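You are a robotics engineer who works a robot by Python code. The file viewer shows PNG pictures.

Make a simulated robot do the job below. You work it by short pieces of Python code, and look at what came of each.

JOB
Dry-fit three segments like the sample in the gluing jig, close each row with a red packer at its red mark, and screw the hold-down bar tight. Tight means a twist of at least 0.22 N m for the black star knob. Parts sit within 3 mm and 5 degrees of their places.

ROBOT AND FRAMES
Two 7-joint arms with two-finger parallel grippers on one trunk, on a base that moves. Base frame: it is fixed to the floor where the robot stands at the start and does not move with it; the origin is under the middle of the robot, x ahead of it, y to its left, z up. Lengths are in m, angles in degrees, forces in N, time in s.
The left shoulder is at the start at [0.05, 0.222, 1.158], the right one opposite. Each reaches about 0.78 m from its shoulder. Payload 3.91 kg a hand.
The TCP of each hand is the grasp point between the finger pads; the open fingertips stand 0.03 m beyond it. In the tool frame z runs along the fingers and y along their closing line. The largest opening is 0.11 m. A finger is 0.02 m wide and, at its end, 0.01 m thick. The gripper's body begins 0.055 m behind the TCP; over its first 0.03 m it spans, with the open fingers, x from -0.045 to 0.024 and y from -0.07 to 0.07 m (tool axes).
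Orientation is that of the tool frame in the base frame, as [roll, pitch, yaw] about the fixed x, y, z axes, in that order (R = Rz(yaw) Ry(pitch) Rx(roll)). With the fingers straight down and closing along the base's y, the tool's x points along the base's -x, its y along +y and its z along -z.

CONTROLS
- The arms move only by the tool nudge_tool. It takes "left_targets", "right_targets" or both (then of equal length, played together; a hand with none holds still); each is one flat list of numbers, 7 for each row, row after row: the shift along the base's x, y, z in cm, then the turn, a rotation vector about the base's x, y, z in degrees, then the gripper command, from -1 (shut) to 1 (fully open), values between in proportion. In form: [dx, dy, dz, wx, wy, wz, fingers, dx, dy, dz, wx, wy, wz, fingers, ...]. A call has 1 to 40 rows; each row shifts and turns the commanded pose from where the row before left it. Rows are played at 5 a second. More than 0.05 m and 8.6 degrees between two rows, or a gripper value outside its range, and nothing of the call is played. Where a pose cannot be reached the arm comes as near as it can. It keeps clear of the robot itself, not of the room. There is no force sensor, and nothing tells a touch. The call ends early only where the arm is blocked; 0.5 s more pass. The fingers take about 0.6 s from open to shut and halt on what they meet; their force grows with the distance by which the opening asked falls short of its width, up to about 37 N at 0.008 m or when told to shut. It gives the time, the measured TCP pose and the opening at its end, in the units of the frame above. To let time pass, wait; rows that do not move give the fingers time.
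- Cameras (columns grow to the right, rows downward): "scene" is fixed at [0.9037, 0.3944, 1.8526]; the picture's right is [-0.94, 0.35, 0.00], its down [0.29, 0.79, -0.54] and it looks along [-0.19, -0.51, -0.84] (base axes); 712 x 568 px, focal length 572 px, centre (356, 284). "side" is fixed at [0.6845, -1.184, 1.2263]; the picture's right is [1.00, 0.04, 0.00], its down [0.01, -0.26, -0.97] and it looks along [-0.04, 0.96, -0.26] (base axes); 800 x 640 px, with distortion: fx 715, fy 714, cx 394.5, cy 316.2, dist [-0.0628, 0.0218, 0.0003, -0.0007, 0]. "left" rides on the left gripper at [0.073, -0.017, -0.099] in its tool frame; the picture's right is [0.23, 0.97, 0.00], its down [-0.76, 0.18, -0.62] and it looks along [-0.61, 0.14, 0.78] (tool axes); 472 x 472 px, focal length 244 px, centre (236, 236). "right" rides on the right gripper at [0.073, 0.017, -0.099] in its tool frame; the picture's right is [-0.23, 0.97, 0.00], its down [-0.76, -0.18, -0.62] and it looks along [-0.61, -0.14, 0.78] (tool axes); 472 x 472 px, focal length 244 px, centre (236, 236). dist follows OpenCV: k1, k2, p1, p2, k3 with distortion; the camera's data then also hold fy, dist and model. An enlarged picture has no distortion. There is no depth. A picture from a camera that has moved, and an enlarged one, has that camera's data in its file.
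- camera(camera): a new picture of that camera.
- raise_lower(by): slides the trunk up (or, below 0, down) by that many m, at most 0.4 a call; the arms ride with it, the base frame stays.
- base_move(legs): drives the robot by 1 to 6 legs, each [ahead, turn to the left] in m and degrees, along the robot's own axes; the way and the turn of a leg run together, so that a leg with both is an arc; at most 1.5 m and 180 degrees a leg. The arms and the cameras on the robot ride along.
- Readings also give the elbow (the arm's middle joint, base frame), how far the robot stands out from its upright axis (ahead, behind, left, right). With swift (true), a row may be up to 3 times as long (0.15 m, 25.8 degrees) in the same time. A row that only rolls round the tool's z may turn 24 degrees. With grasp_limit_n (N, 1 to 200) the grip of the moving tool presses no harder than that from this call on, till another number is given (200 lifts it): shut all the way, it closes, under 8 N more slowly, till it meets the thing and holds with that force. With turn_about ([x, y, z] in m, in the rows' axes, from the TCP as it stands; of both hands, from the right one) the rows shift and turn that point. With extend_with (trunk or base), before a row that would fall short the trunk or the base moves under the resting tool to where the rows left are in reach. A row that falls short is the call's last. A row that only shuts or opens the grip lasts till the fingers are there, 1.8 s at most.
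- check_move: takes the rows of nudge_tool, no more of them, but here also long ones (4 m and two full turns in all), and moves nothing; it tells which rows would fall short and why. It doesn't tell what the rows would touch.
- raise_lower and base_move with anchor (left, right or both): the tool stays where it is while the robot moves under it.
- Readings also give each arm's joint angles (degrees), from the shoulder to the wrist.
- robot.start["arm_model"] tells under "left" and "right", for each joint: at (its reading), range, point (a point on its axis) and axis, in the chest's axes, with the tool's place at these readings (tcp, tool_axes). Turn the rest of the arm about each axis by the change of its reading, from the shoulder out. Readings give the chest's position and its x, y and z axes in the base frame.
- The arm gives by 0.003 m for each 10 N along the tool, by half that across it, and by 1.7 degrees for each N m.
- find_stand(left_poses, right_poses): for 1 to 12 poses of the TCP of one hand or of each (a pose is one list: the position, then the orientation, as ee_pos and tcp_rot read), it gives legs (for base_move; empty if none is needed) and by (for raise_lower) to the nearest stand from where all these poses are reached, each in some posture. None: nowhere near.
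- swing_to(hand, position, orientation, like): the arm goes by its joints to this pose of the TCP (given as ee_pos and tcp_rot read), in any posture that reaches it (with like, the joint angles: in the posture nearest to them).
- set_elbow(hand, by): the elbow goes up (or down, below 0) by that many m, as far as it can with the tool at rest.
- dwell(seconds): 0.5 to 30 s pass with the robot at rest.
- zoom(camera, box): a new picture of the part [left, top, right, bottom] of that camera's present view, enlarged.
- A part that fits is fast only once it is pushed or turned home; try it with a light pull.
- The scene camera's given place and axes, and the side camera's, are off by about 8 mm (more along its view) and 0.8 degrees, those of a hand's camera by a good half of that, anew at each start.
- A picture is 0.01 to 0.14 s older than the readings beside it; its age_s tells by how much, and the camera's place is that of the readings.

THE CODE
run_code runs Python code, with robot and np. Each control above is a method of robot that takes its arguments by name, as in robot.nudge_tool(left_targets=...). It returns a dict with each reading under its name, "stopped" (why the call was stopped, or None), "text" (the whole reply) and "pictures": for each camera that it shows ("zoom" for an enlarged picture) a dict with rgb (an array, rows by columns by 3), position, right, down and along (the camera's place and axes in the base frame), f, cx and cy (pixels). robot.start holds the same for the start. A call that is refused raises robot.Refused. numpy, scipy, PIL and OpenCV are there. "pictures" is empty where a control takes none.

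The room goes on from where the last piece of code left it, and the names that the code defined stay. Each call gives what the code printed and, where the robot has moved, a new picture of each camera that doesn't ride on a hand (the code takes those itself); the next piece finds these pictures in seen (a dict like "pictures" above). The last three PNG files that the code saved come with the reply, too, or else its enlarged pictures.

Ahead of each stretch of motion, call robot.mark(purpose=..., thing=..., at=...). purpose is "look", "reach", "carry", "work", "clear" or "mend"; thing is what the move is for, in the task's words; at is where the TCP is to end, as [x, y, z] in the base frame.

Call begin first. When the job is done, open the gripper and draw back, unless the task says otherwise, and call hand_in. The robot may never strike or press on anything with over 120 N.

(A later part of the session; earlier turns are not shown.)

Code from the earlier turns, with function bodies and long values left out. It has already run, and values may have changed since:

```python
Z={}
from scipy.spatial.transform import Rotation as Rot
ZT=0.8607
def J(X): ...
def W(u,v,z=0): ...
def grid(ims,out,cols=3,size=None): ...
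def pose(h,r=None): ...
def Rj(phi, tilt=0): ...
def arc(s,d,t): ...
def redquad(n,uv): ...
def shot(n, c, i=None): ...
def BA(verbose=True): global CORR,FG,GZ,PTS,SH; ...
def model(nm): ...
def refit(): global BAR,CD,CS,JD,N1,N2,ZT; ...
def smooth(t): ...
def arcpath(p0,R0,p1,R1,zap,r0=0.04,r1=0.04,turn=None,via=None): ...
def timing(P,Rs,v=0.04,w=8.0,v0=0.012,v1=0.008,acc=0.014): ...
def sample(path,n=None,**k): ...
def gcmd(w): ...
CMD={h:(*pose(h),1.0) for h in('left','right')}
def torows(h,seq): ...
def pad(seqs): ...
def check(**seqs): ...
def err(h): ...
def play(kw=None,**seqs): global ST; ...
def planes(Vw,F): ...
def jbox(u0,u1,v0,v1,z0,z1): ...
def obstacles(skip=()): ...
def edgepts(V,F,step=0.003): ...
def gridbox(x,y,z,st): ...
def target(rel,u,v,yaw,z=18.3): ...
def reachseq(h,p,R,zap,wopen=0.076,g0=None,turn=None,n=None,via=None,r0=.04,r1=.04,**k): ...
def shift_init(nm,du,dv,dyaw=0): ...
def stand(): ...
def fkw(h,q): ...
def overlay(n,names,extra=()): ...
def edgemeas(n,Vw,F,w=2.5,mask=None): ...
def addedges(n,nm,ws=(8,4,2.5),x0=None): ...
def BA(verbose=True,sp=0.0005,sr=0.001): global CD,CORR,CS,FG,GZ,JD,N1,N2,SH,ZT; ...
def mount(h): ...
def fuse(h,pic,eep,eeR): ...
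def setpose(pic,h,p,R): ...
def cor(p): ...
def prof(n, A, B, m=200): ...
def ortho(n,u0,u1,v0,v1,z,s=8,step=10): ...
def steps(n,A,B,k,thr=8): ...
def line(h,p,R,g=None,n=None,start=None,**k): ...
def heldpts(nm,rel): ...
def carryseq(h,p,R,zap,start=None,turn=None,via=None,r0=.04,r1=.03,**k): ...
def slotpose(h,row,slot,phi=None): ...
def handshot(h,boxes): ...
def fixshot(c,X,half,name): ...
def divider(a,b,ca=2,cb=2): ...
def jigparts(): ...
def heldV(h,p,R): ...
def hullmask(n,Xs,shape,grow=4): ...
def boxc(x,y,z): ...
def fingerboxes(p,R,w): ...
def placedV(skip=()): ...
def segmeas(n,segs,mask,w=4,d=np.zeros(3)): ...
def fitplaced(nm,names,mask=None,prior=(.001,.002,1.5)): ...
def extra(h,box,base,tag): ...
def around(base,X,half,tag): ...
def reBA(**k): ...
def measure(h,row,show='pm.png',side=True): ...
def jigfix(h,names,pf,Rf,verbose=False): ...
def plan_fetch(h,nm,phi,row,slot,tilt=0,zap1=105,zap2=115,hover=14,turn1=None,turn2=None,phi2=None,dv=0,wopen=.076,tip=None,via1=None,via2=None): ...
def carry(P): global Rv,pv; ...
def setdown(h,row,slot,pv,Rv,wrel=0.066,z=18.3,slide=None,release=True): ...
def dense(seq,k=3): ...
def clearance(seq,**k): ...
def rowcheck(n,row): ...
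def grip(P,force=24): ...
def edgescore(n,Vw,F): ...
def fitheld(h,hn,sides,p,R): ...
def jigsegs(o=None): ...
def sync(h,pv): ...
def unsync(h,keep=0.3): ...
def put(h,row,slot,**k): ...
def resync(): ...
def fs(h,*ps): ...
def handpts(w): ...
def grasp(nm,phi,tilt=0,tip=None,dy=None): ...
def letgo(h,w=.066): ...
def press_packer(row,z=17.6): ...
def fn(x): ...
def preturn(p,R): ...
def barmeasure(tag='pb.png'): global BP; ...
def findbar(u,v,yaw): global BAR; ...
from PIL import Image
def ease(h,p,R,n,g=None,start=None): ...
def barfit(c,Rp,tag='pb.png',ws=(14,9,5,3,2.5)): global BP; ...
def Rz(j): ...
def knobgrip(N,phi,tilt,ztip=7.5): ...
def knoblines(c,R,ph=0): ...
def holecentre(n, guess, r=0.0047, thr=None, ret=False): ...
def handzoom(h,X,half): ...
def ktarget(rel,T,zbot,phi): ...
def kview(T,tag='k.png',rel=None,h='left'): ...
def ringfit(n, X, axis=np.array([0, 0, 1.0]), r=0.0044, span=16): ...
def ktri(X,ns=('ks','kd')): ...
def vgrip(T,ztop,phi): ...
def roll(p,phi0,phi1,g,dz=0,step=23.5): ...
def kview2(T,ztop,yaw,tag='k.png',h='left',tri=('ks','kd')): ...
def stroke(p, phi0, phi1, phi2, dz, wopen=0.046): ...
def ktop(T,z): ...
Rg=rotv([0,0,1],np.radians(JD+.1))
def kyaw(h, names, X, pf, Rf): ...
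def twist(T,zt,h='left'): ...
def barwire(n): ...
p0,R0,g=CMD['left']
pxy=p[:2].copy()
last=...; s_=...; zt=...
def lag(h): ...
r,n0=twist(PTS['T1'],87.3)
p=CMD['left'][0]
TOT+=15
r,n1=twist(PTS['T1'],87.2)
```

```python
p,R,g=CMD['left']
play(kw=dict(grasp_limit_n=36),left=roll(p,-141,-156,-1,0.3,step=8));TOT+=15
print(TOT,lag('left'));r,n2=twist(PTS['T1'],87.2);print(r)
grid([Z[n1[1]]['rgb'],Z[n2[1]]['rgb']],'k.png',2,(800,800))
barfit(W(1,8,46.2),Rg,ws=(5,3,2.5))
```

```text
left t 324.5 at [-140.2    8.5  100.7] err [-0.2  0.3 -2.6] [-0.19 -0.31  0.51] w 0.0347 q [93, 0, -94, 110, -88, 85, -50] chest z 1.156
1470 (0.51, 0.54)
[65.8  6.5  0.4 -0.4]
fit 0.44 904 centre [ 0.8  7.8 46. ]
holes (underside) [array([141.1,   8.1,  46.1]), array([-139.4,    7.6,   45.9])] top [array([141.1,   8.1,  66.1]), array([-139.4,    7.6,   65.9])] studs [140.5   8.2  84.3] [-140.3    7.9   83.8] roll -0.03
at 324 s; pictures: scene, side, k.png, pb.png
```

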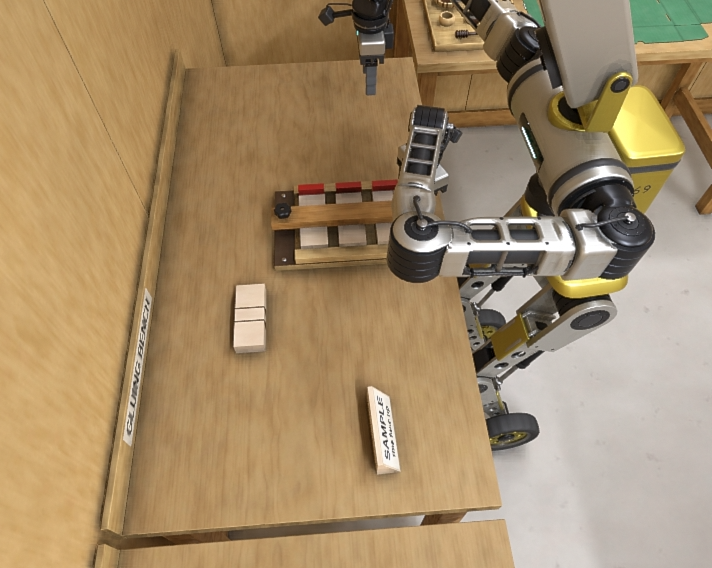

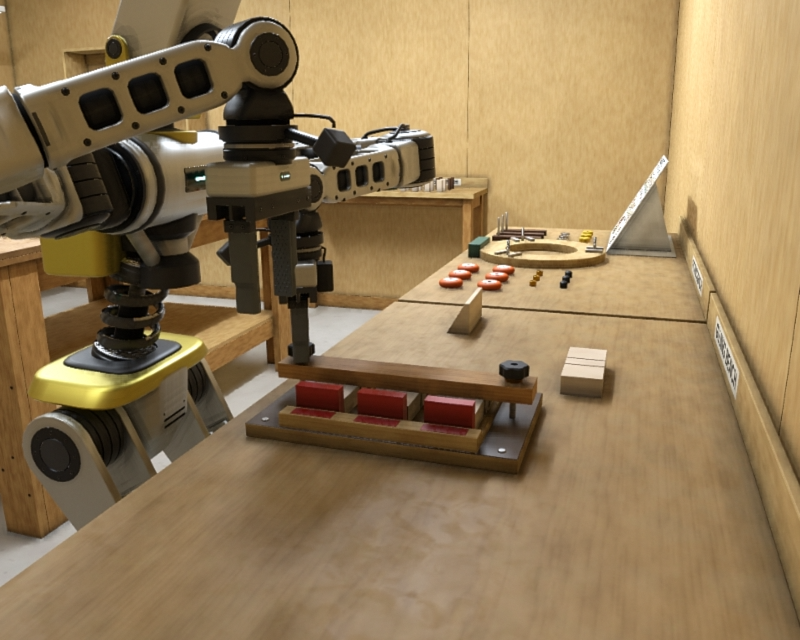

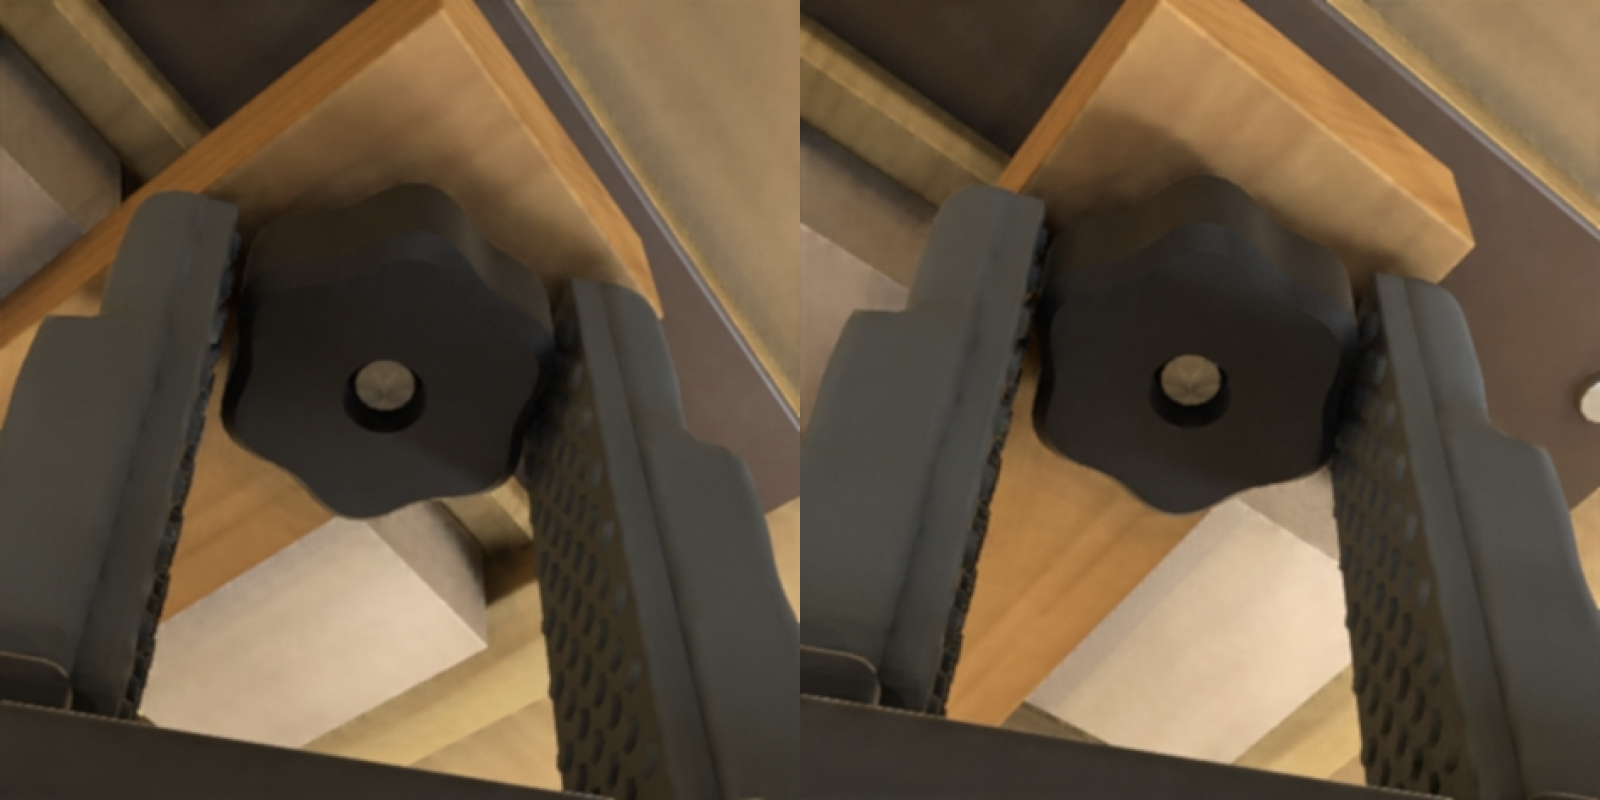

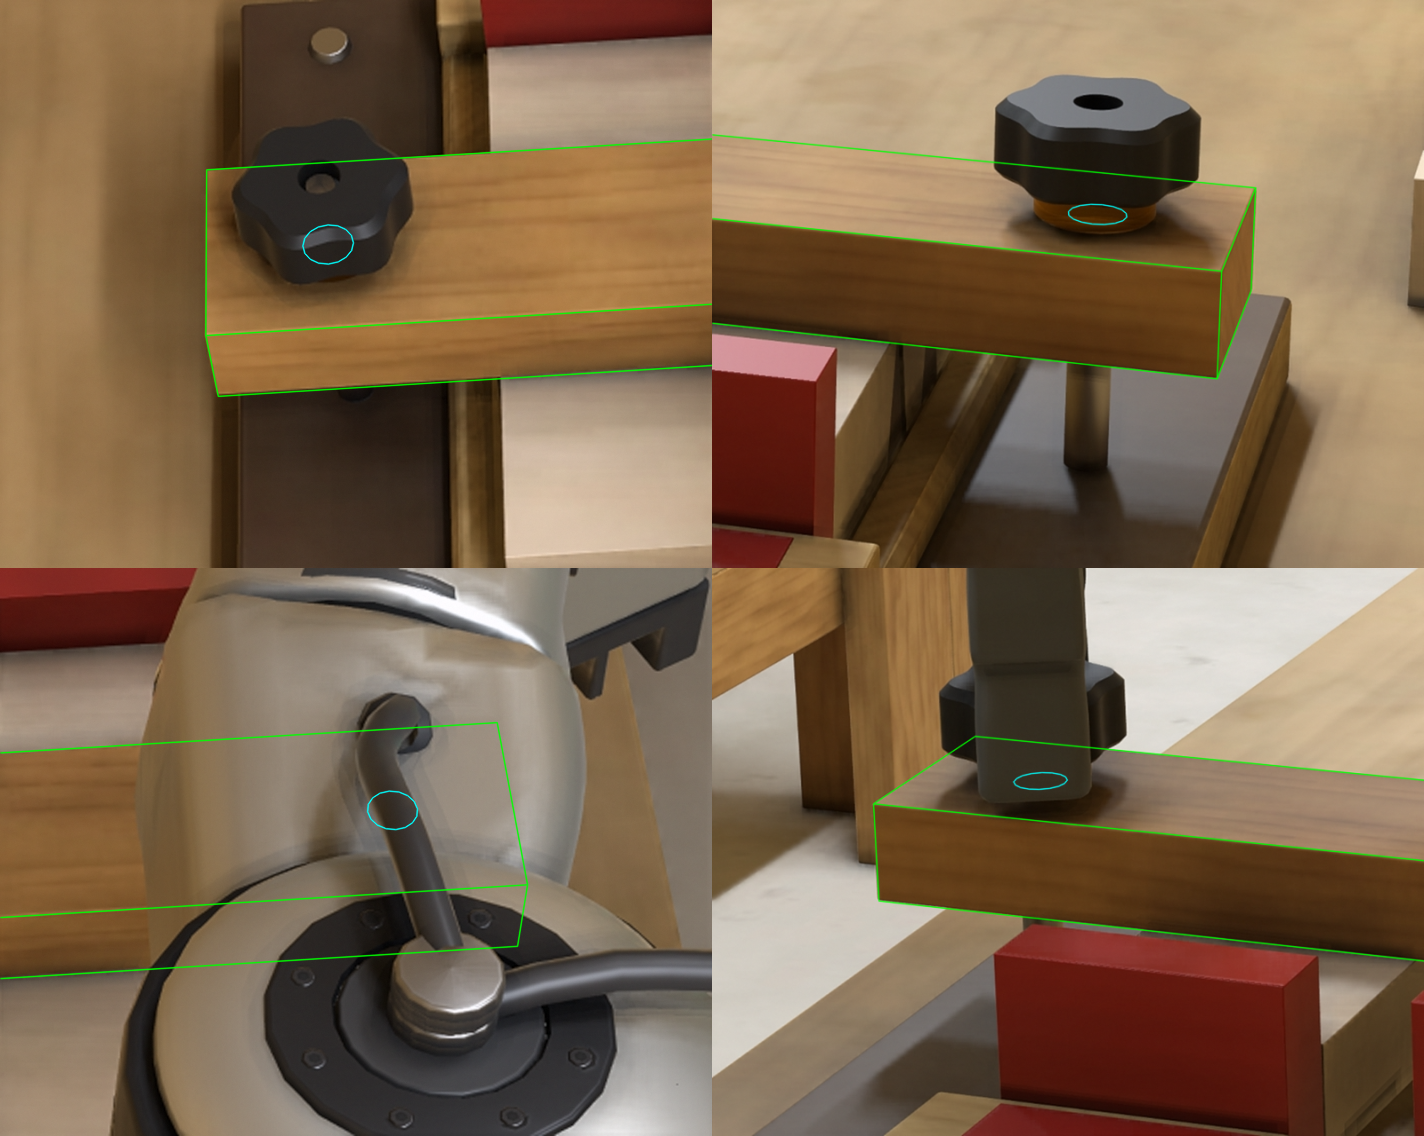

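```python
pF,RF=vgrip(PTS['T2'],87.2,8);pF=pF+[0,0,.0003]
sr=reachseq('right',pF+[0,0,.022],RF,200,.054,r0=.001,r1=.035)
print([np.round(J(a)).tolist() for a,b,c in sr])
print(clearance(sr,skip=('N2',)))
t=check(right=sr+[(pF,RF,gcmd(.054))]+roll(pF,8,-80,-1));print(t)
assert t.startswith('every')
robot.mark(purpose='reach',thing='black star knob',at=pF.tolist())
play(right=sr)
names,pf,Rf=kview2(PTS['T2'],87.2,8,h='right',tri=None)
print(lag('right'),lag('left'))
```

```text
[[-46.0, -210.0, 233.0], [-27.0, -187.0, 229.0], [-2.0, -158.0, 225.0], [22.0, -130.0, 221.0], [47.0, -101.0, 216.0], [71.0, -72.0, 212.0], [96.0, -44.0, 208.0], [120.0, -16.0, 200.0], [138.0, 5.0, 180.0], [140.0, 8.0, 154.0], [140.0, 8.0, 135.0], [140.0, 8.0, 124.0]]
[('hand', 'N1', 6.8, '34/34'), ('hand', 'T2', 21.2, '32/34'), ('hand', 'bar', 27.8, '34/34'), ('hand', 'P2', 31.0, '34/34')]
every row is in reach
right t 327.3 at [140.9   7.5 124.5] err [ 0.4 -0.7  0.5] [-0.1  -0.01 -0.09] w 0.0537 q [92, 16, -91, 63, -88, 91, 42] chest z 1.156
hand [141.9   7.9 124.4] cmd [140.5   8.2 124. ]
(-0.09, -0.1) (0.21, 0.23)
at 327 s; pictures: scene, side, k.png
```

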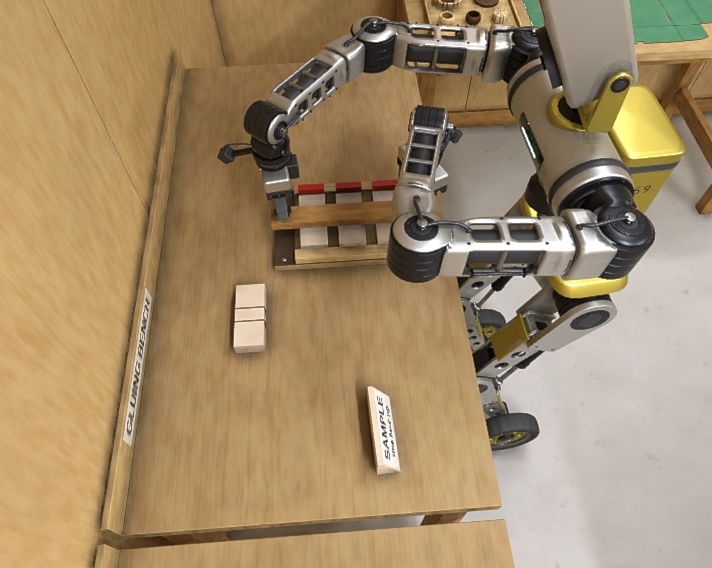

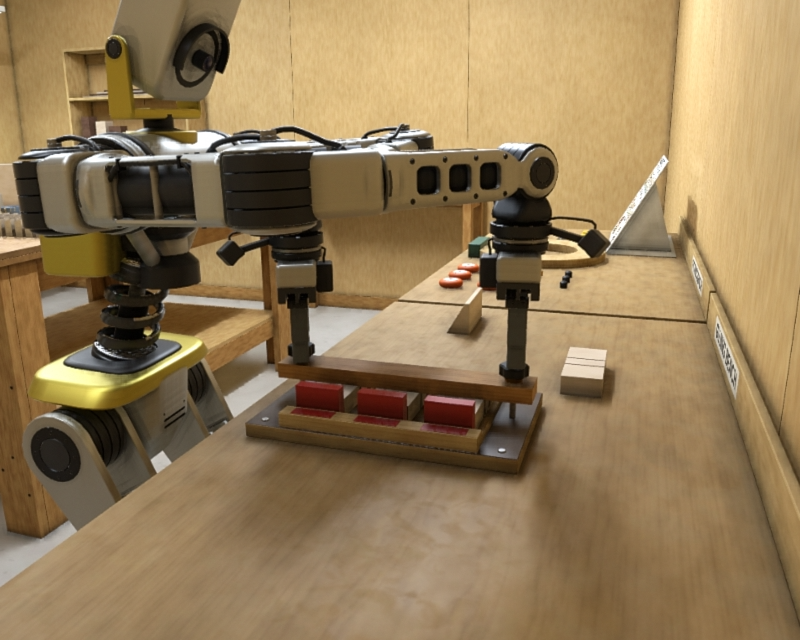

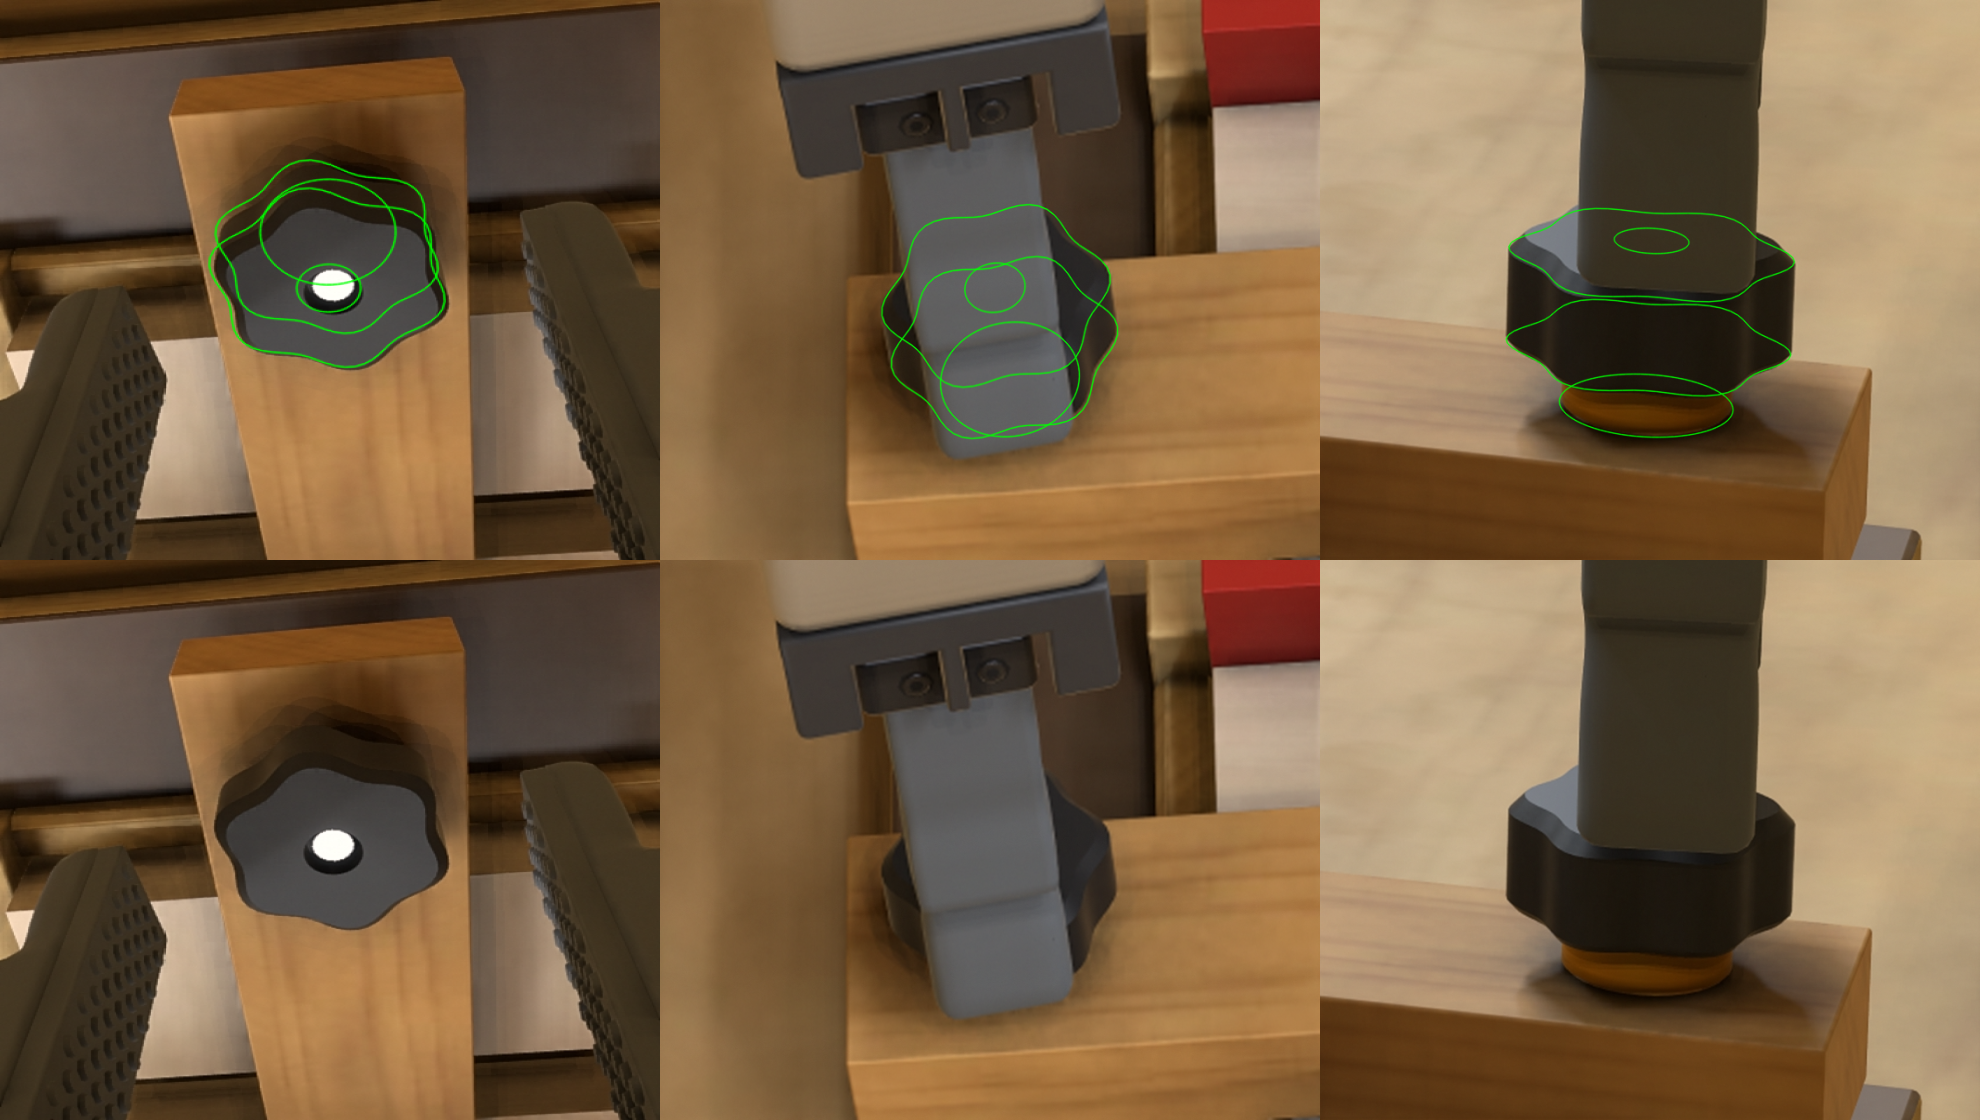

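```python
pF2=pF+W(-1.5,0,-0.6)-W(0,0,0)
robot.mark(purpose='work',thing='black star knob',at=pF2.tolist())
play(kw=dict(grasp_limit_n=37),right=ease('right',pF2,RF,3)+[(pF2,RF,-1)])
print(lag('right'));r,m0=twist(PTS['T2'],87.2,'right');print(r)
play(right=roll(pF2,8,-22,-1,-0.1,step=10))
print(lag('right'));r,m1=twist(PTS['T2'],87.2,'right');print(r)
grid([Z[m0[1]]['rgb'],Z[m1[1]]['rgb']],'k.png',2,(800,800))
```

```text
right t 328.8 at [139.5   8.5 102. ] err [0.5 0.3 0.6] [-0.1  -0.01 -0.09] w 0.0346 q [90, 17, -92, 64, -89, 88, 42] chest z 1.156
(-0.09, -0.1)
[40.5  0.  -1.6  0. ]
right t 329.8 at [139.5   8.3 101.9] err [0.5 0.1 0.6] [ 0.06 -0.13  0.31] w 0.0346 q [91, 16, -93, 63, -88, 88, 72] chest z 1.1607
(0.31, 0.3)
[33.7  0.5 -1.2  0. ]
at 330 s; pictures: scene, side, k.png
```

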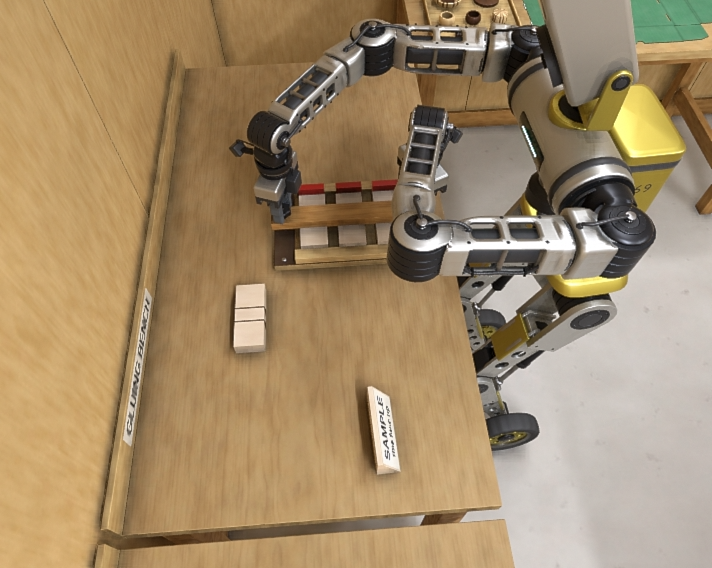

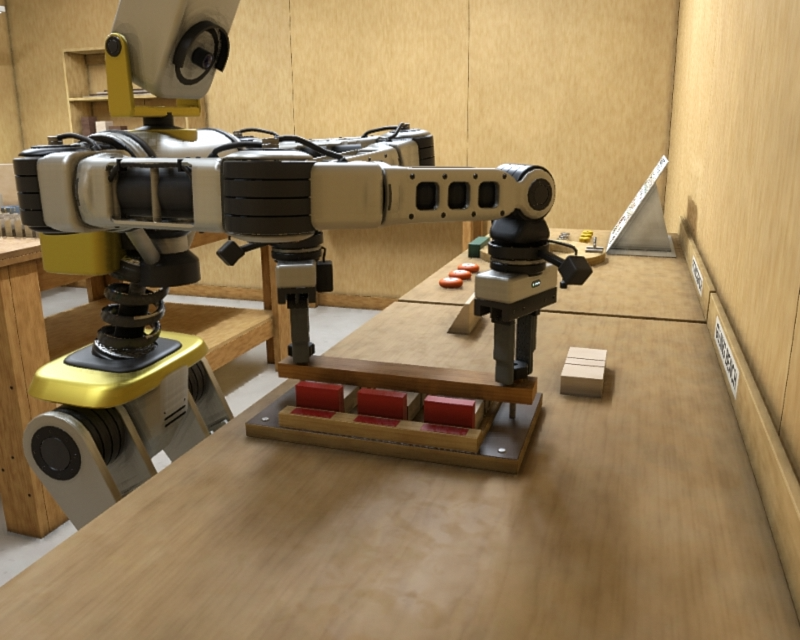

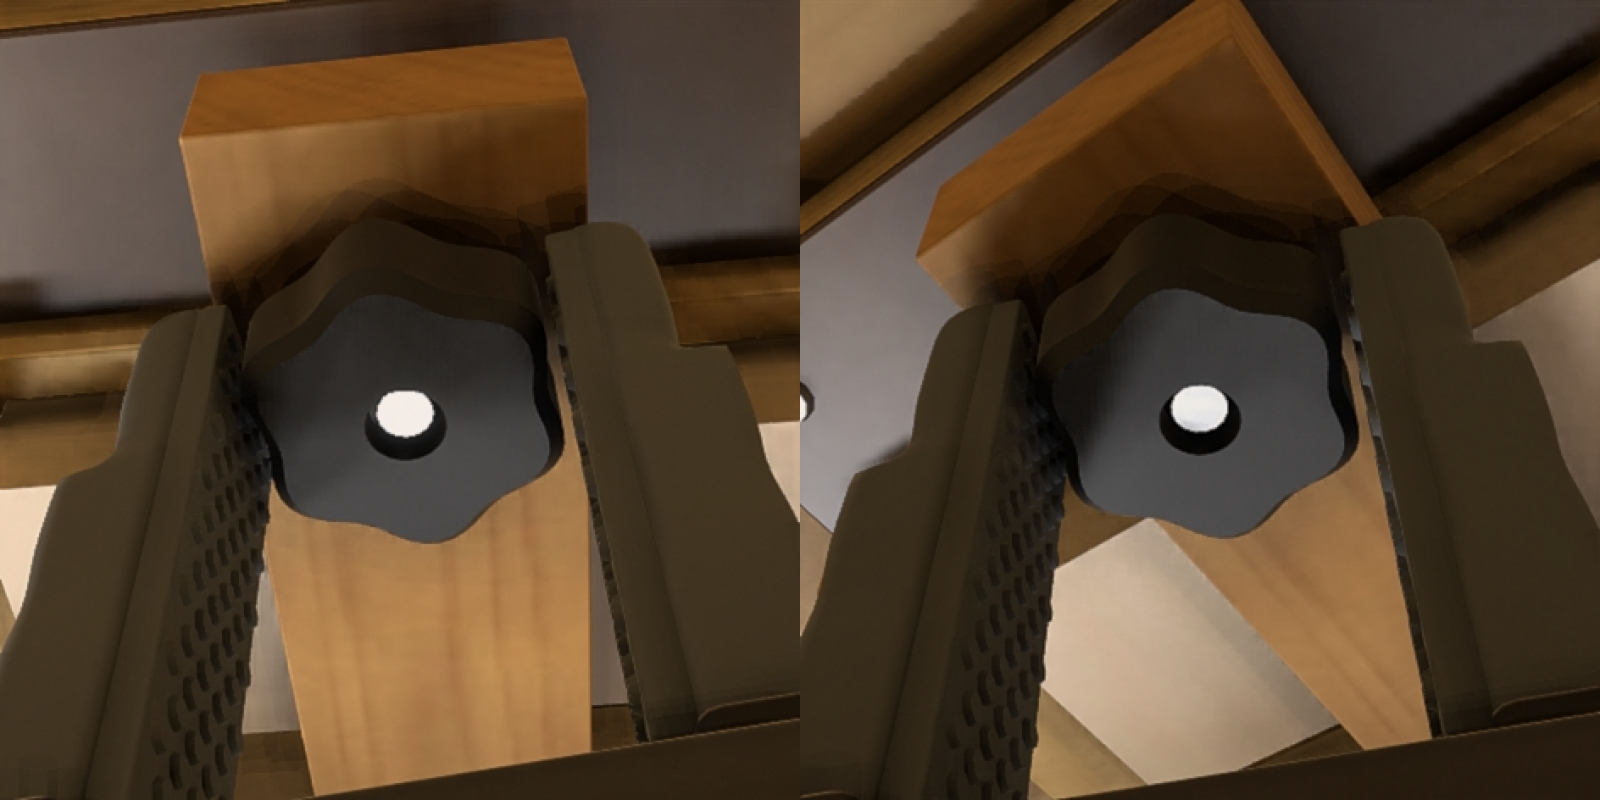

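```python
p=CMD['right'][0]
play(right=roll(p,-22,-46,-1,-0.05,step=8))
print(lag('right'));r,m2=twist(PTS['T2'],87.2,'right');print(r)
grid([Z[m1[1]]['rgb'],Z[m2[1]]['rgb']],'k.png',2,(800,800))
print(lag('left'))
```

```text
right t 330.7 at [139.4   8.2 101.9] err [0.4 0.  0.7] [-0.07  0.07  0.51] w 0.0346 q [91, 17, -93, 64, -88, 88, 96] chest z 1.1607
(0.51, 0.54)
[19.5  2.5 -2.   0.8]
(0.01, 0.06)
at 331 s; pictures: scene, side, k.png
```

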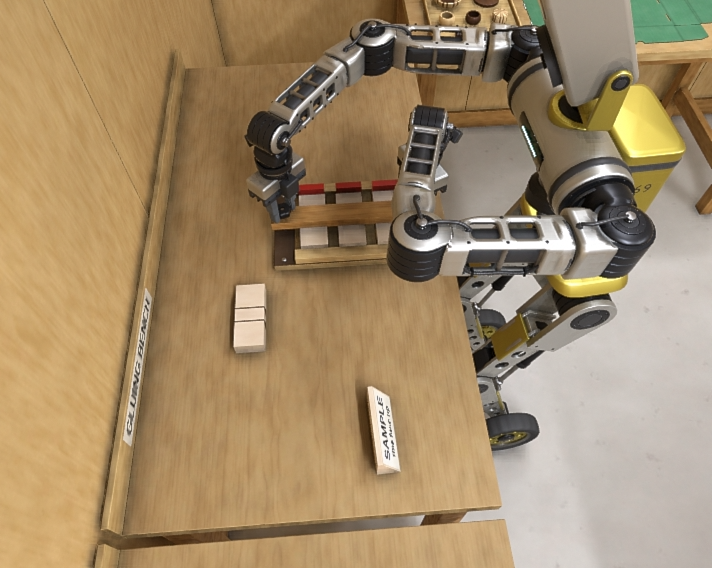

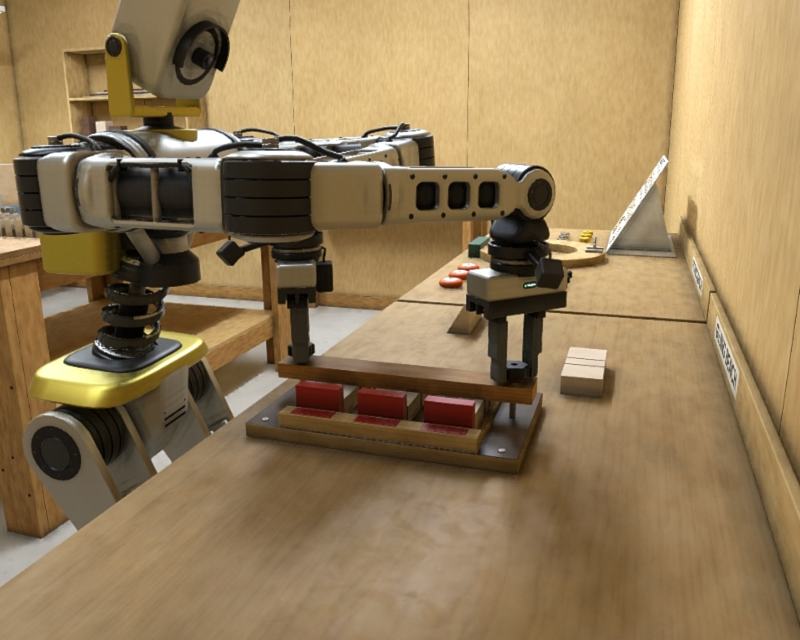

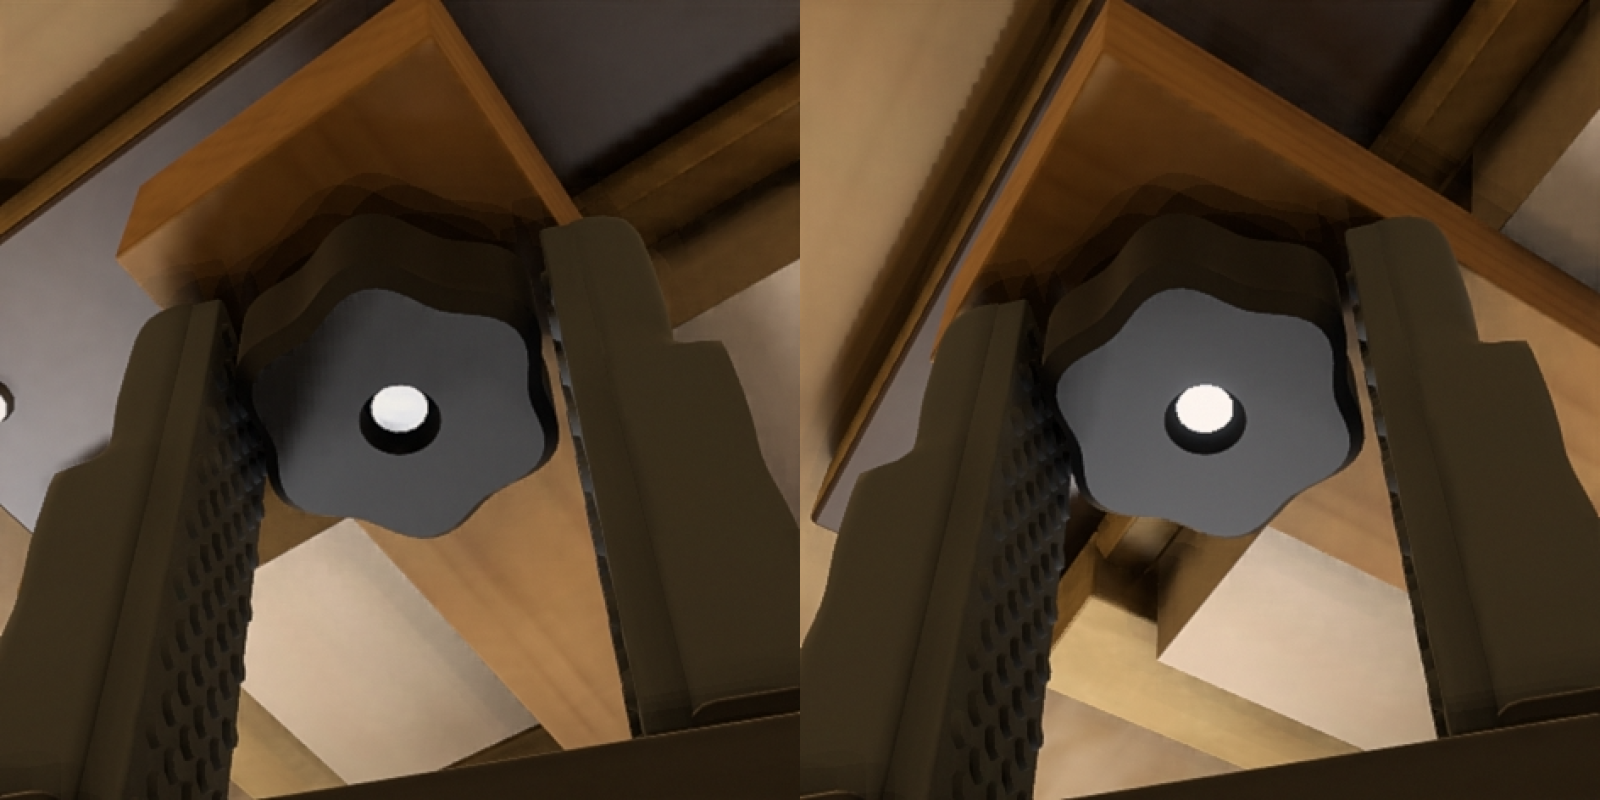

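```python
p=CMD['right'][0];pl=CMD['left'][0]
r,n3=twist(PTS['T1'],87.2);print('left before',r)
robot.mark(purpose='work',thing='both black star knobs',at=p.tolist())
play(kw=dict(grasp_limit_n=37),right=roll(p,-46,-70,-1,-0.05,step=8),left=roll(pl,-156,-168,-1,0,step=4))
print('right',lag('right'),'left',lag('left'))
r,m3=twist(PTS['T2'],87.1,'right');print(r)
r,n4=twist(PTS['T1'],87.1);print(r)
grid([Z[k[1]]['rgb'] for k in(m2,m3,n3,n4)],'k.png',2,(700,700))
```

```text
left before [59.4  7.   0.8 -0.4]
right t 332.1 at [138.7   8.7 101.1] err [-0.3  0.5 -0.1] [-0.22  0.02  0.41] w 0.0345 q [91, 16, -93, 63, -88, 88, 120] chest z 1.1607
left t 332.1 at [-139.8    8.4  100.7] err [ 0.2  0.3 -2.6] [0.1  0.02 1.51] w 0.0341 q [93, 0, -94, 109, -89, 85, -61] chest z 1.1607
right (0.41, 0.43) left (1.51, 1.42)
[ 8.2 12.5  0.4 -2. ]
[59.5 18.   0.4 -0.4]
at 332 s; pictures: scene, side, k.png
```

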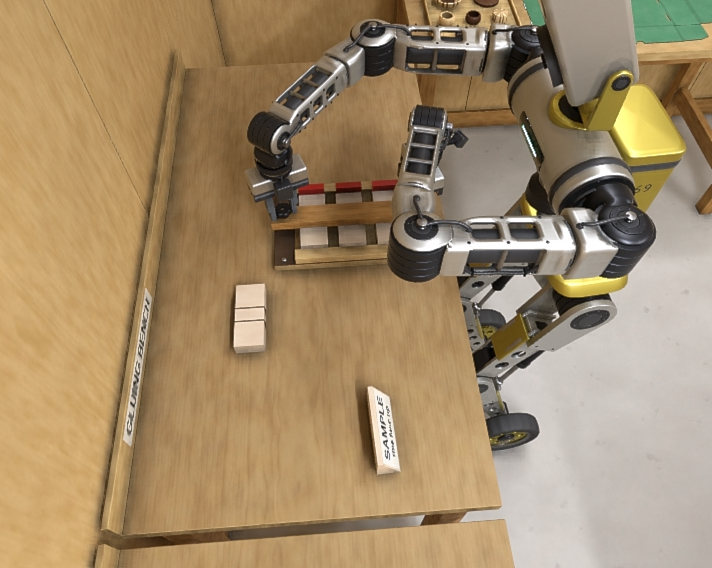

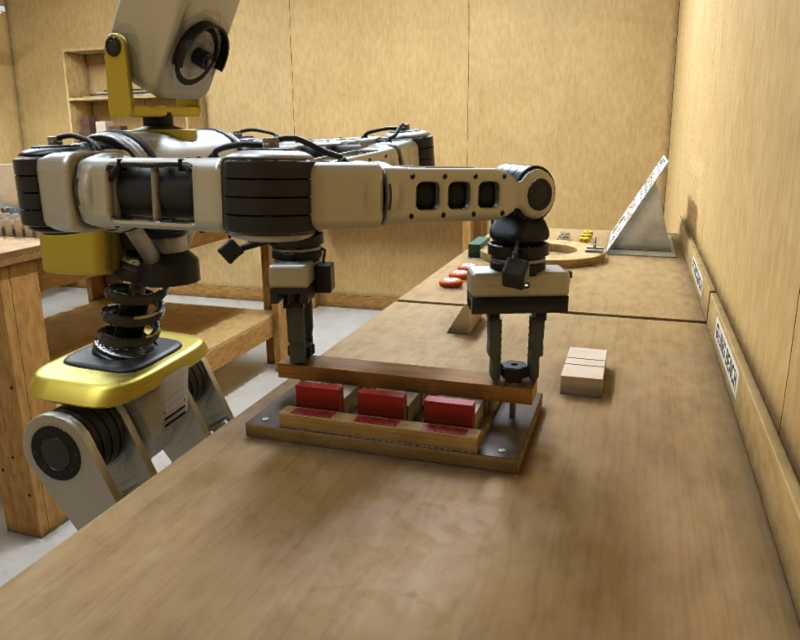

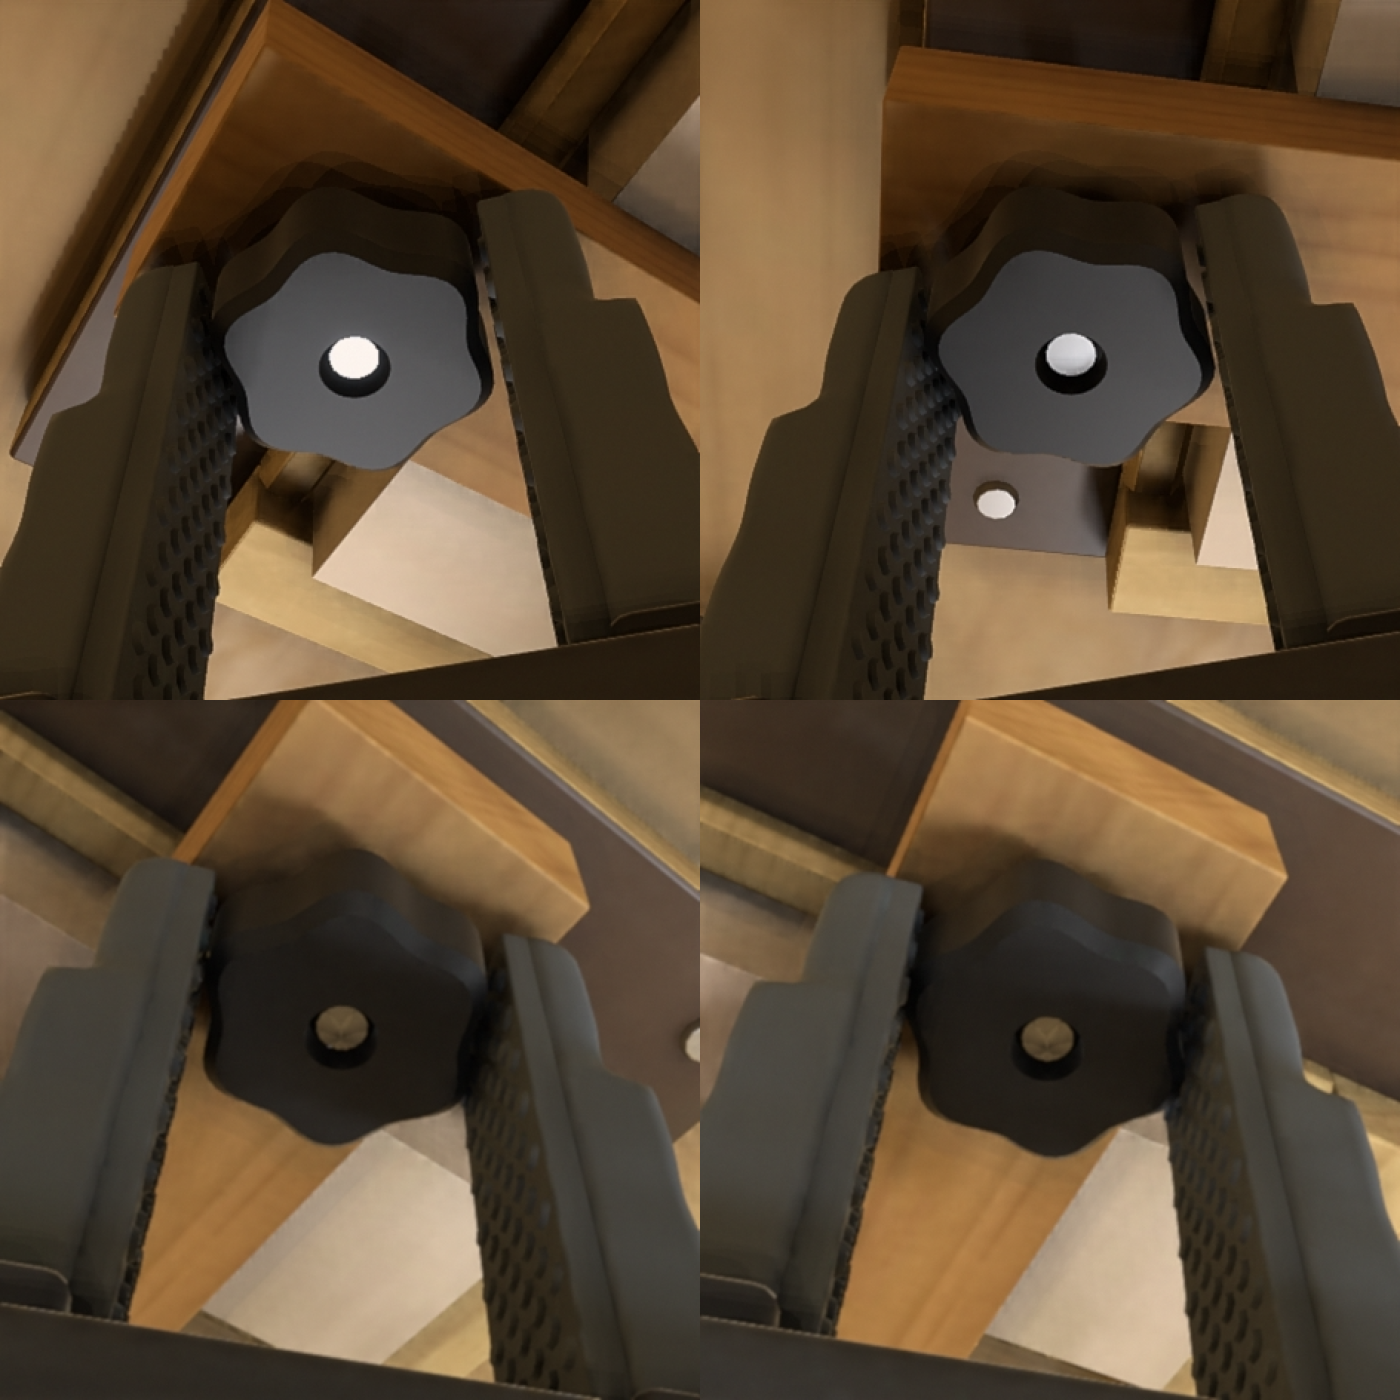

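```python
p=CMD['right'][0]
robot.mark(purpose='work',thing='black star knob',at=p.tolist())
play(right=roll(p,-70,-82,-1,0,step=4))
print('right',lag('right'),'left',lag('left'))
r,m4=twist(PTS['T2'],87.1,'right');print(r)
grid([Z[k[1]]['rgb'] for k in(m3,m4)],'k.png',2,(700,700))
```

```text
right t 333.0 at [140.5   8.3 100.7] err [ 1.5  0.2 -0.5] [-0.23  0.17  1.21] w 0.034 q [91, 16, -93, 63, -88, 88, 131] chest z 1.1607
right (1.21, 1.23) left (1.01, 0.94)
[ 8.1 14.   0.8  0. ]
at 333 s; pictures: scene, side, k.png
```

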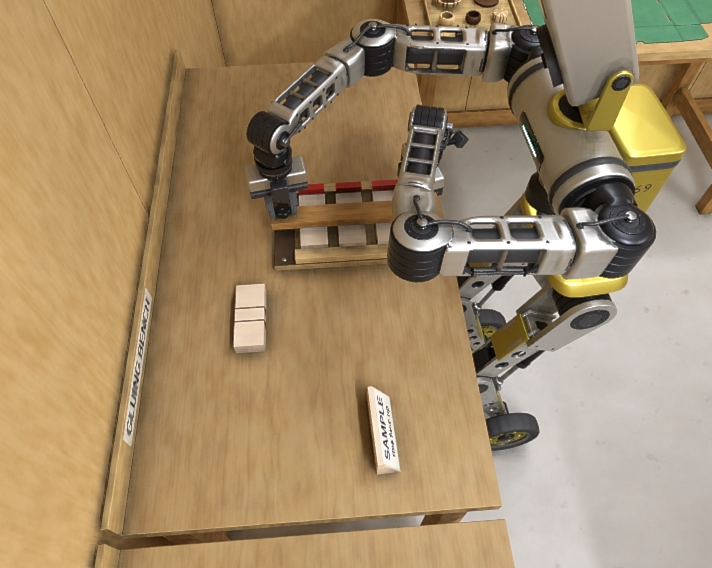

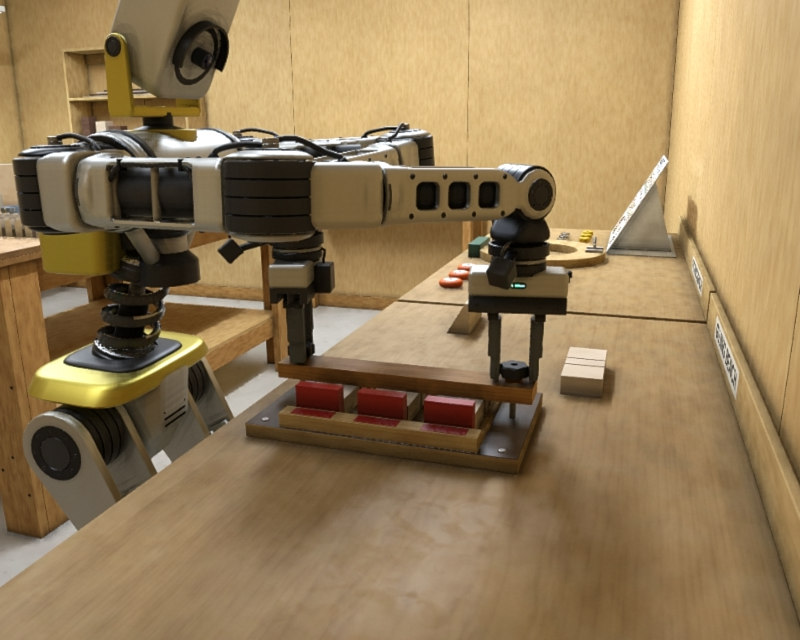

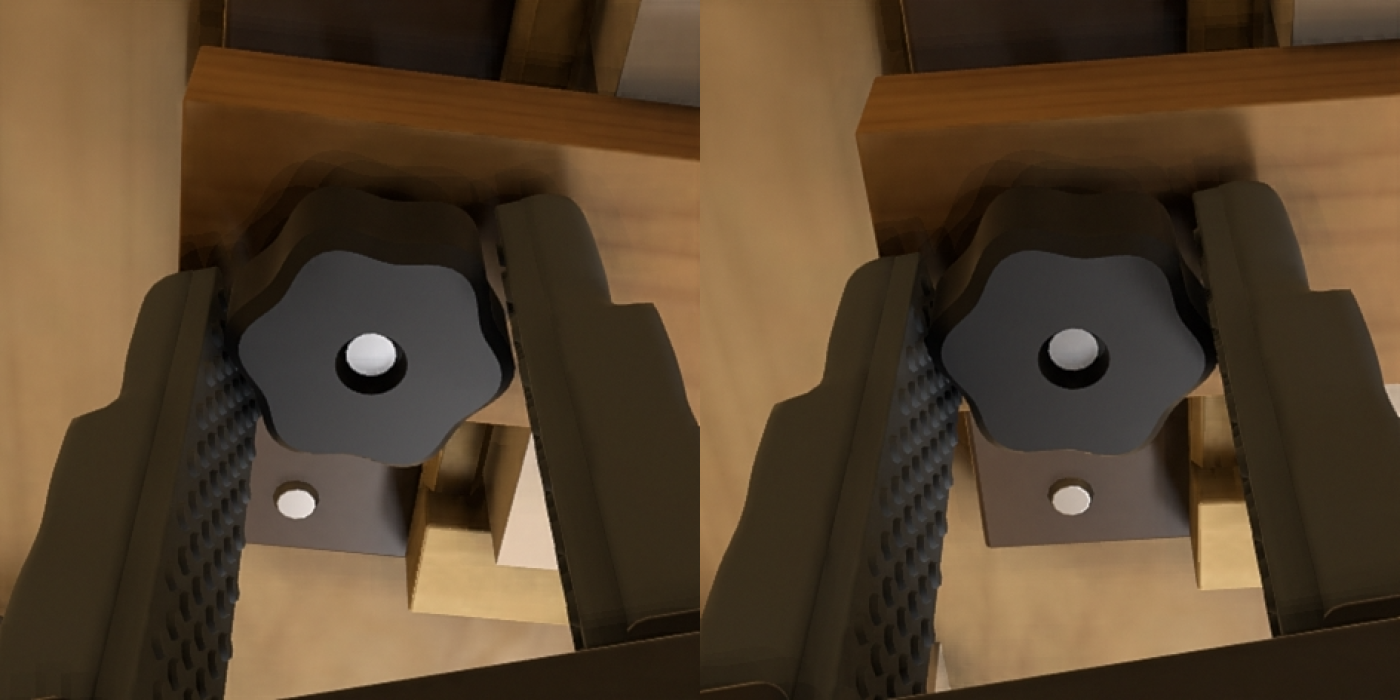

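```python
go=gcmd(.066)
def away(h,X,R):
    p0,R0,g=CMD[h]
    return [(a,b,go) for a,b,f in sample(arcpath(p0,R0,X,R,X[2],.06,.001,None,None))]
sl=away('left',W(-70,215,215),Rj(-125,0));sr=away('right',W(70,-190,235),Rj(-45,0))
ol=[(*CMD['left'][:2],go)];orr=[(*CMD['right'][:2],go)]
print([np.round(J(a)).tolist() for a,b,c in sl]);print([np.round(J(a)).tolist() for a,b,c in sr])
N2=np.r_[PTS['T1'][:2],ZT+.0872]
print(clearance(sl),clearance(sr))
t=check(left=ol+sl,right=orr+sr);print(t)
assert t.startswith('every')
robot.mark(purpose='clear',thing='black star knobs',at=sr[-1][0].tolist())
play(left=ol,right=orr)
play(left=sl,right=sr)
barfit(W(1,8,46.1),Rg,ws=(5,3,2.5))
print(ktop(PTS['T1'],87.2),ktop(PTS['T2'],87.2))
a=fixshot('scene',W(0,0,40),75,'fs');b=fixshot('side',W(0,0,40),125,'fd')
Image.fromarray(Z['fs']['rgb']).resize((1424,1136),Image.LANCZOS).save('fs.png');Image.fromarray(Z['fd']['rgb']).resize((1400,1120),Image.LANCZOS).save('fd.png')
```

```text
[[-140.0, 8.0, 122.0], [-140.0, 8.0, 153.0], [-136.0, 20.0, 189.0], [-125.0, 52.0, 208.0], [-113.0, 88.0, 214.0], [-100.0, 125.0, 215.0], [-89.0, 159.0, 215.0], [-80.0, 185.0, 215.0], [-74.0, 204.0, 215.0], [-70.0, 215.0, 215.0]]
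[[139.0, 8.0, 118.0], [139.0, 8.0, 147.0], [139.0, 8.0, 183.0], [133.0, -9.0, 214.0], [122.0, -40.0, 230.0], [110.0, -74.0, 234.0], [98.0, -109.0, 235.0], [88.0, -139.0, 235.0], [80.0, -163.0, 235.0], [74.0, -180.0, 235.0], [70.0, -190.0, 235.0]]
[('hand', 'N2', 13.0, '1/28'), ('hand', 'bar', 25.4, '1/28'), ('hand', 'T1', 26.0, '1/28'), ('hand', 'P1', 28.6, '1/28')] [('hand', 'N1', 10.9, '1/31'), ('hand', 'bar', 21.9, '1/31'), ('hand', 'T2', 26.3, '1/31'), ('hand', 'W4', 42.1, '1/31')]
every row is in reach
left t 333.6 at [-139.9    8.5  100.8] err [ 0.1  0.3 -2.5] [0.1  0.02 0.01] w 0.066 q [93, 0, -94, 109, -89, 85, -62] chest z 1.1607
right t 333.6 at [140.    7.8 101.7] err [ 1.  -0.4  0.5] [0.28 0.14 0.21] w 0.066 q [90, 16, -93, 63, -88, 88, 132] chest z 1.1607
left t 336.4 at [-70.2 213.9 213.7] err [-0.2 -1.1 -1.3] [ 0.11 -0.2  -0.09] w 0.066 q [103, 41, -83, 118, -74, 99, -49] chest z 1.1567
right t 336.4 at [  70.5 -193.1  235.1] err [ 0.5 -3.1  0.1] [ 0.21 -0.21  0.31] w 0.066 q [105, 52, -87, 89, -81, 105, 87] chest z 1.1567
fit 0.37 838 centre [ 0.8  7.8 46. ]
holes (underside) [array([141.1,   8.1,  45.9]), array([-139.4,    7.4,   46.1])] top [array([141.1,   8.1,  65.9]), array([-139.4,    7.4,   66.1])] studs [140.5   8.2  84.3] [-140.3    7.9   83.8] roll -0.11
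(87.26050523634139, 6.6) (87.08896596939762, 6.6)
at 336 s; pictures: scene, side, pb.png, fs.png, fd.png
```

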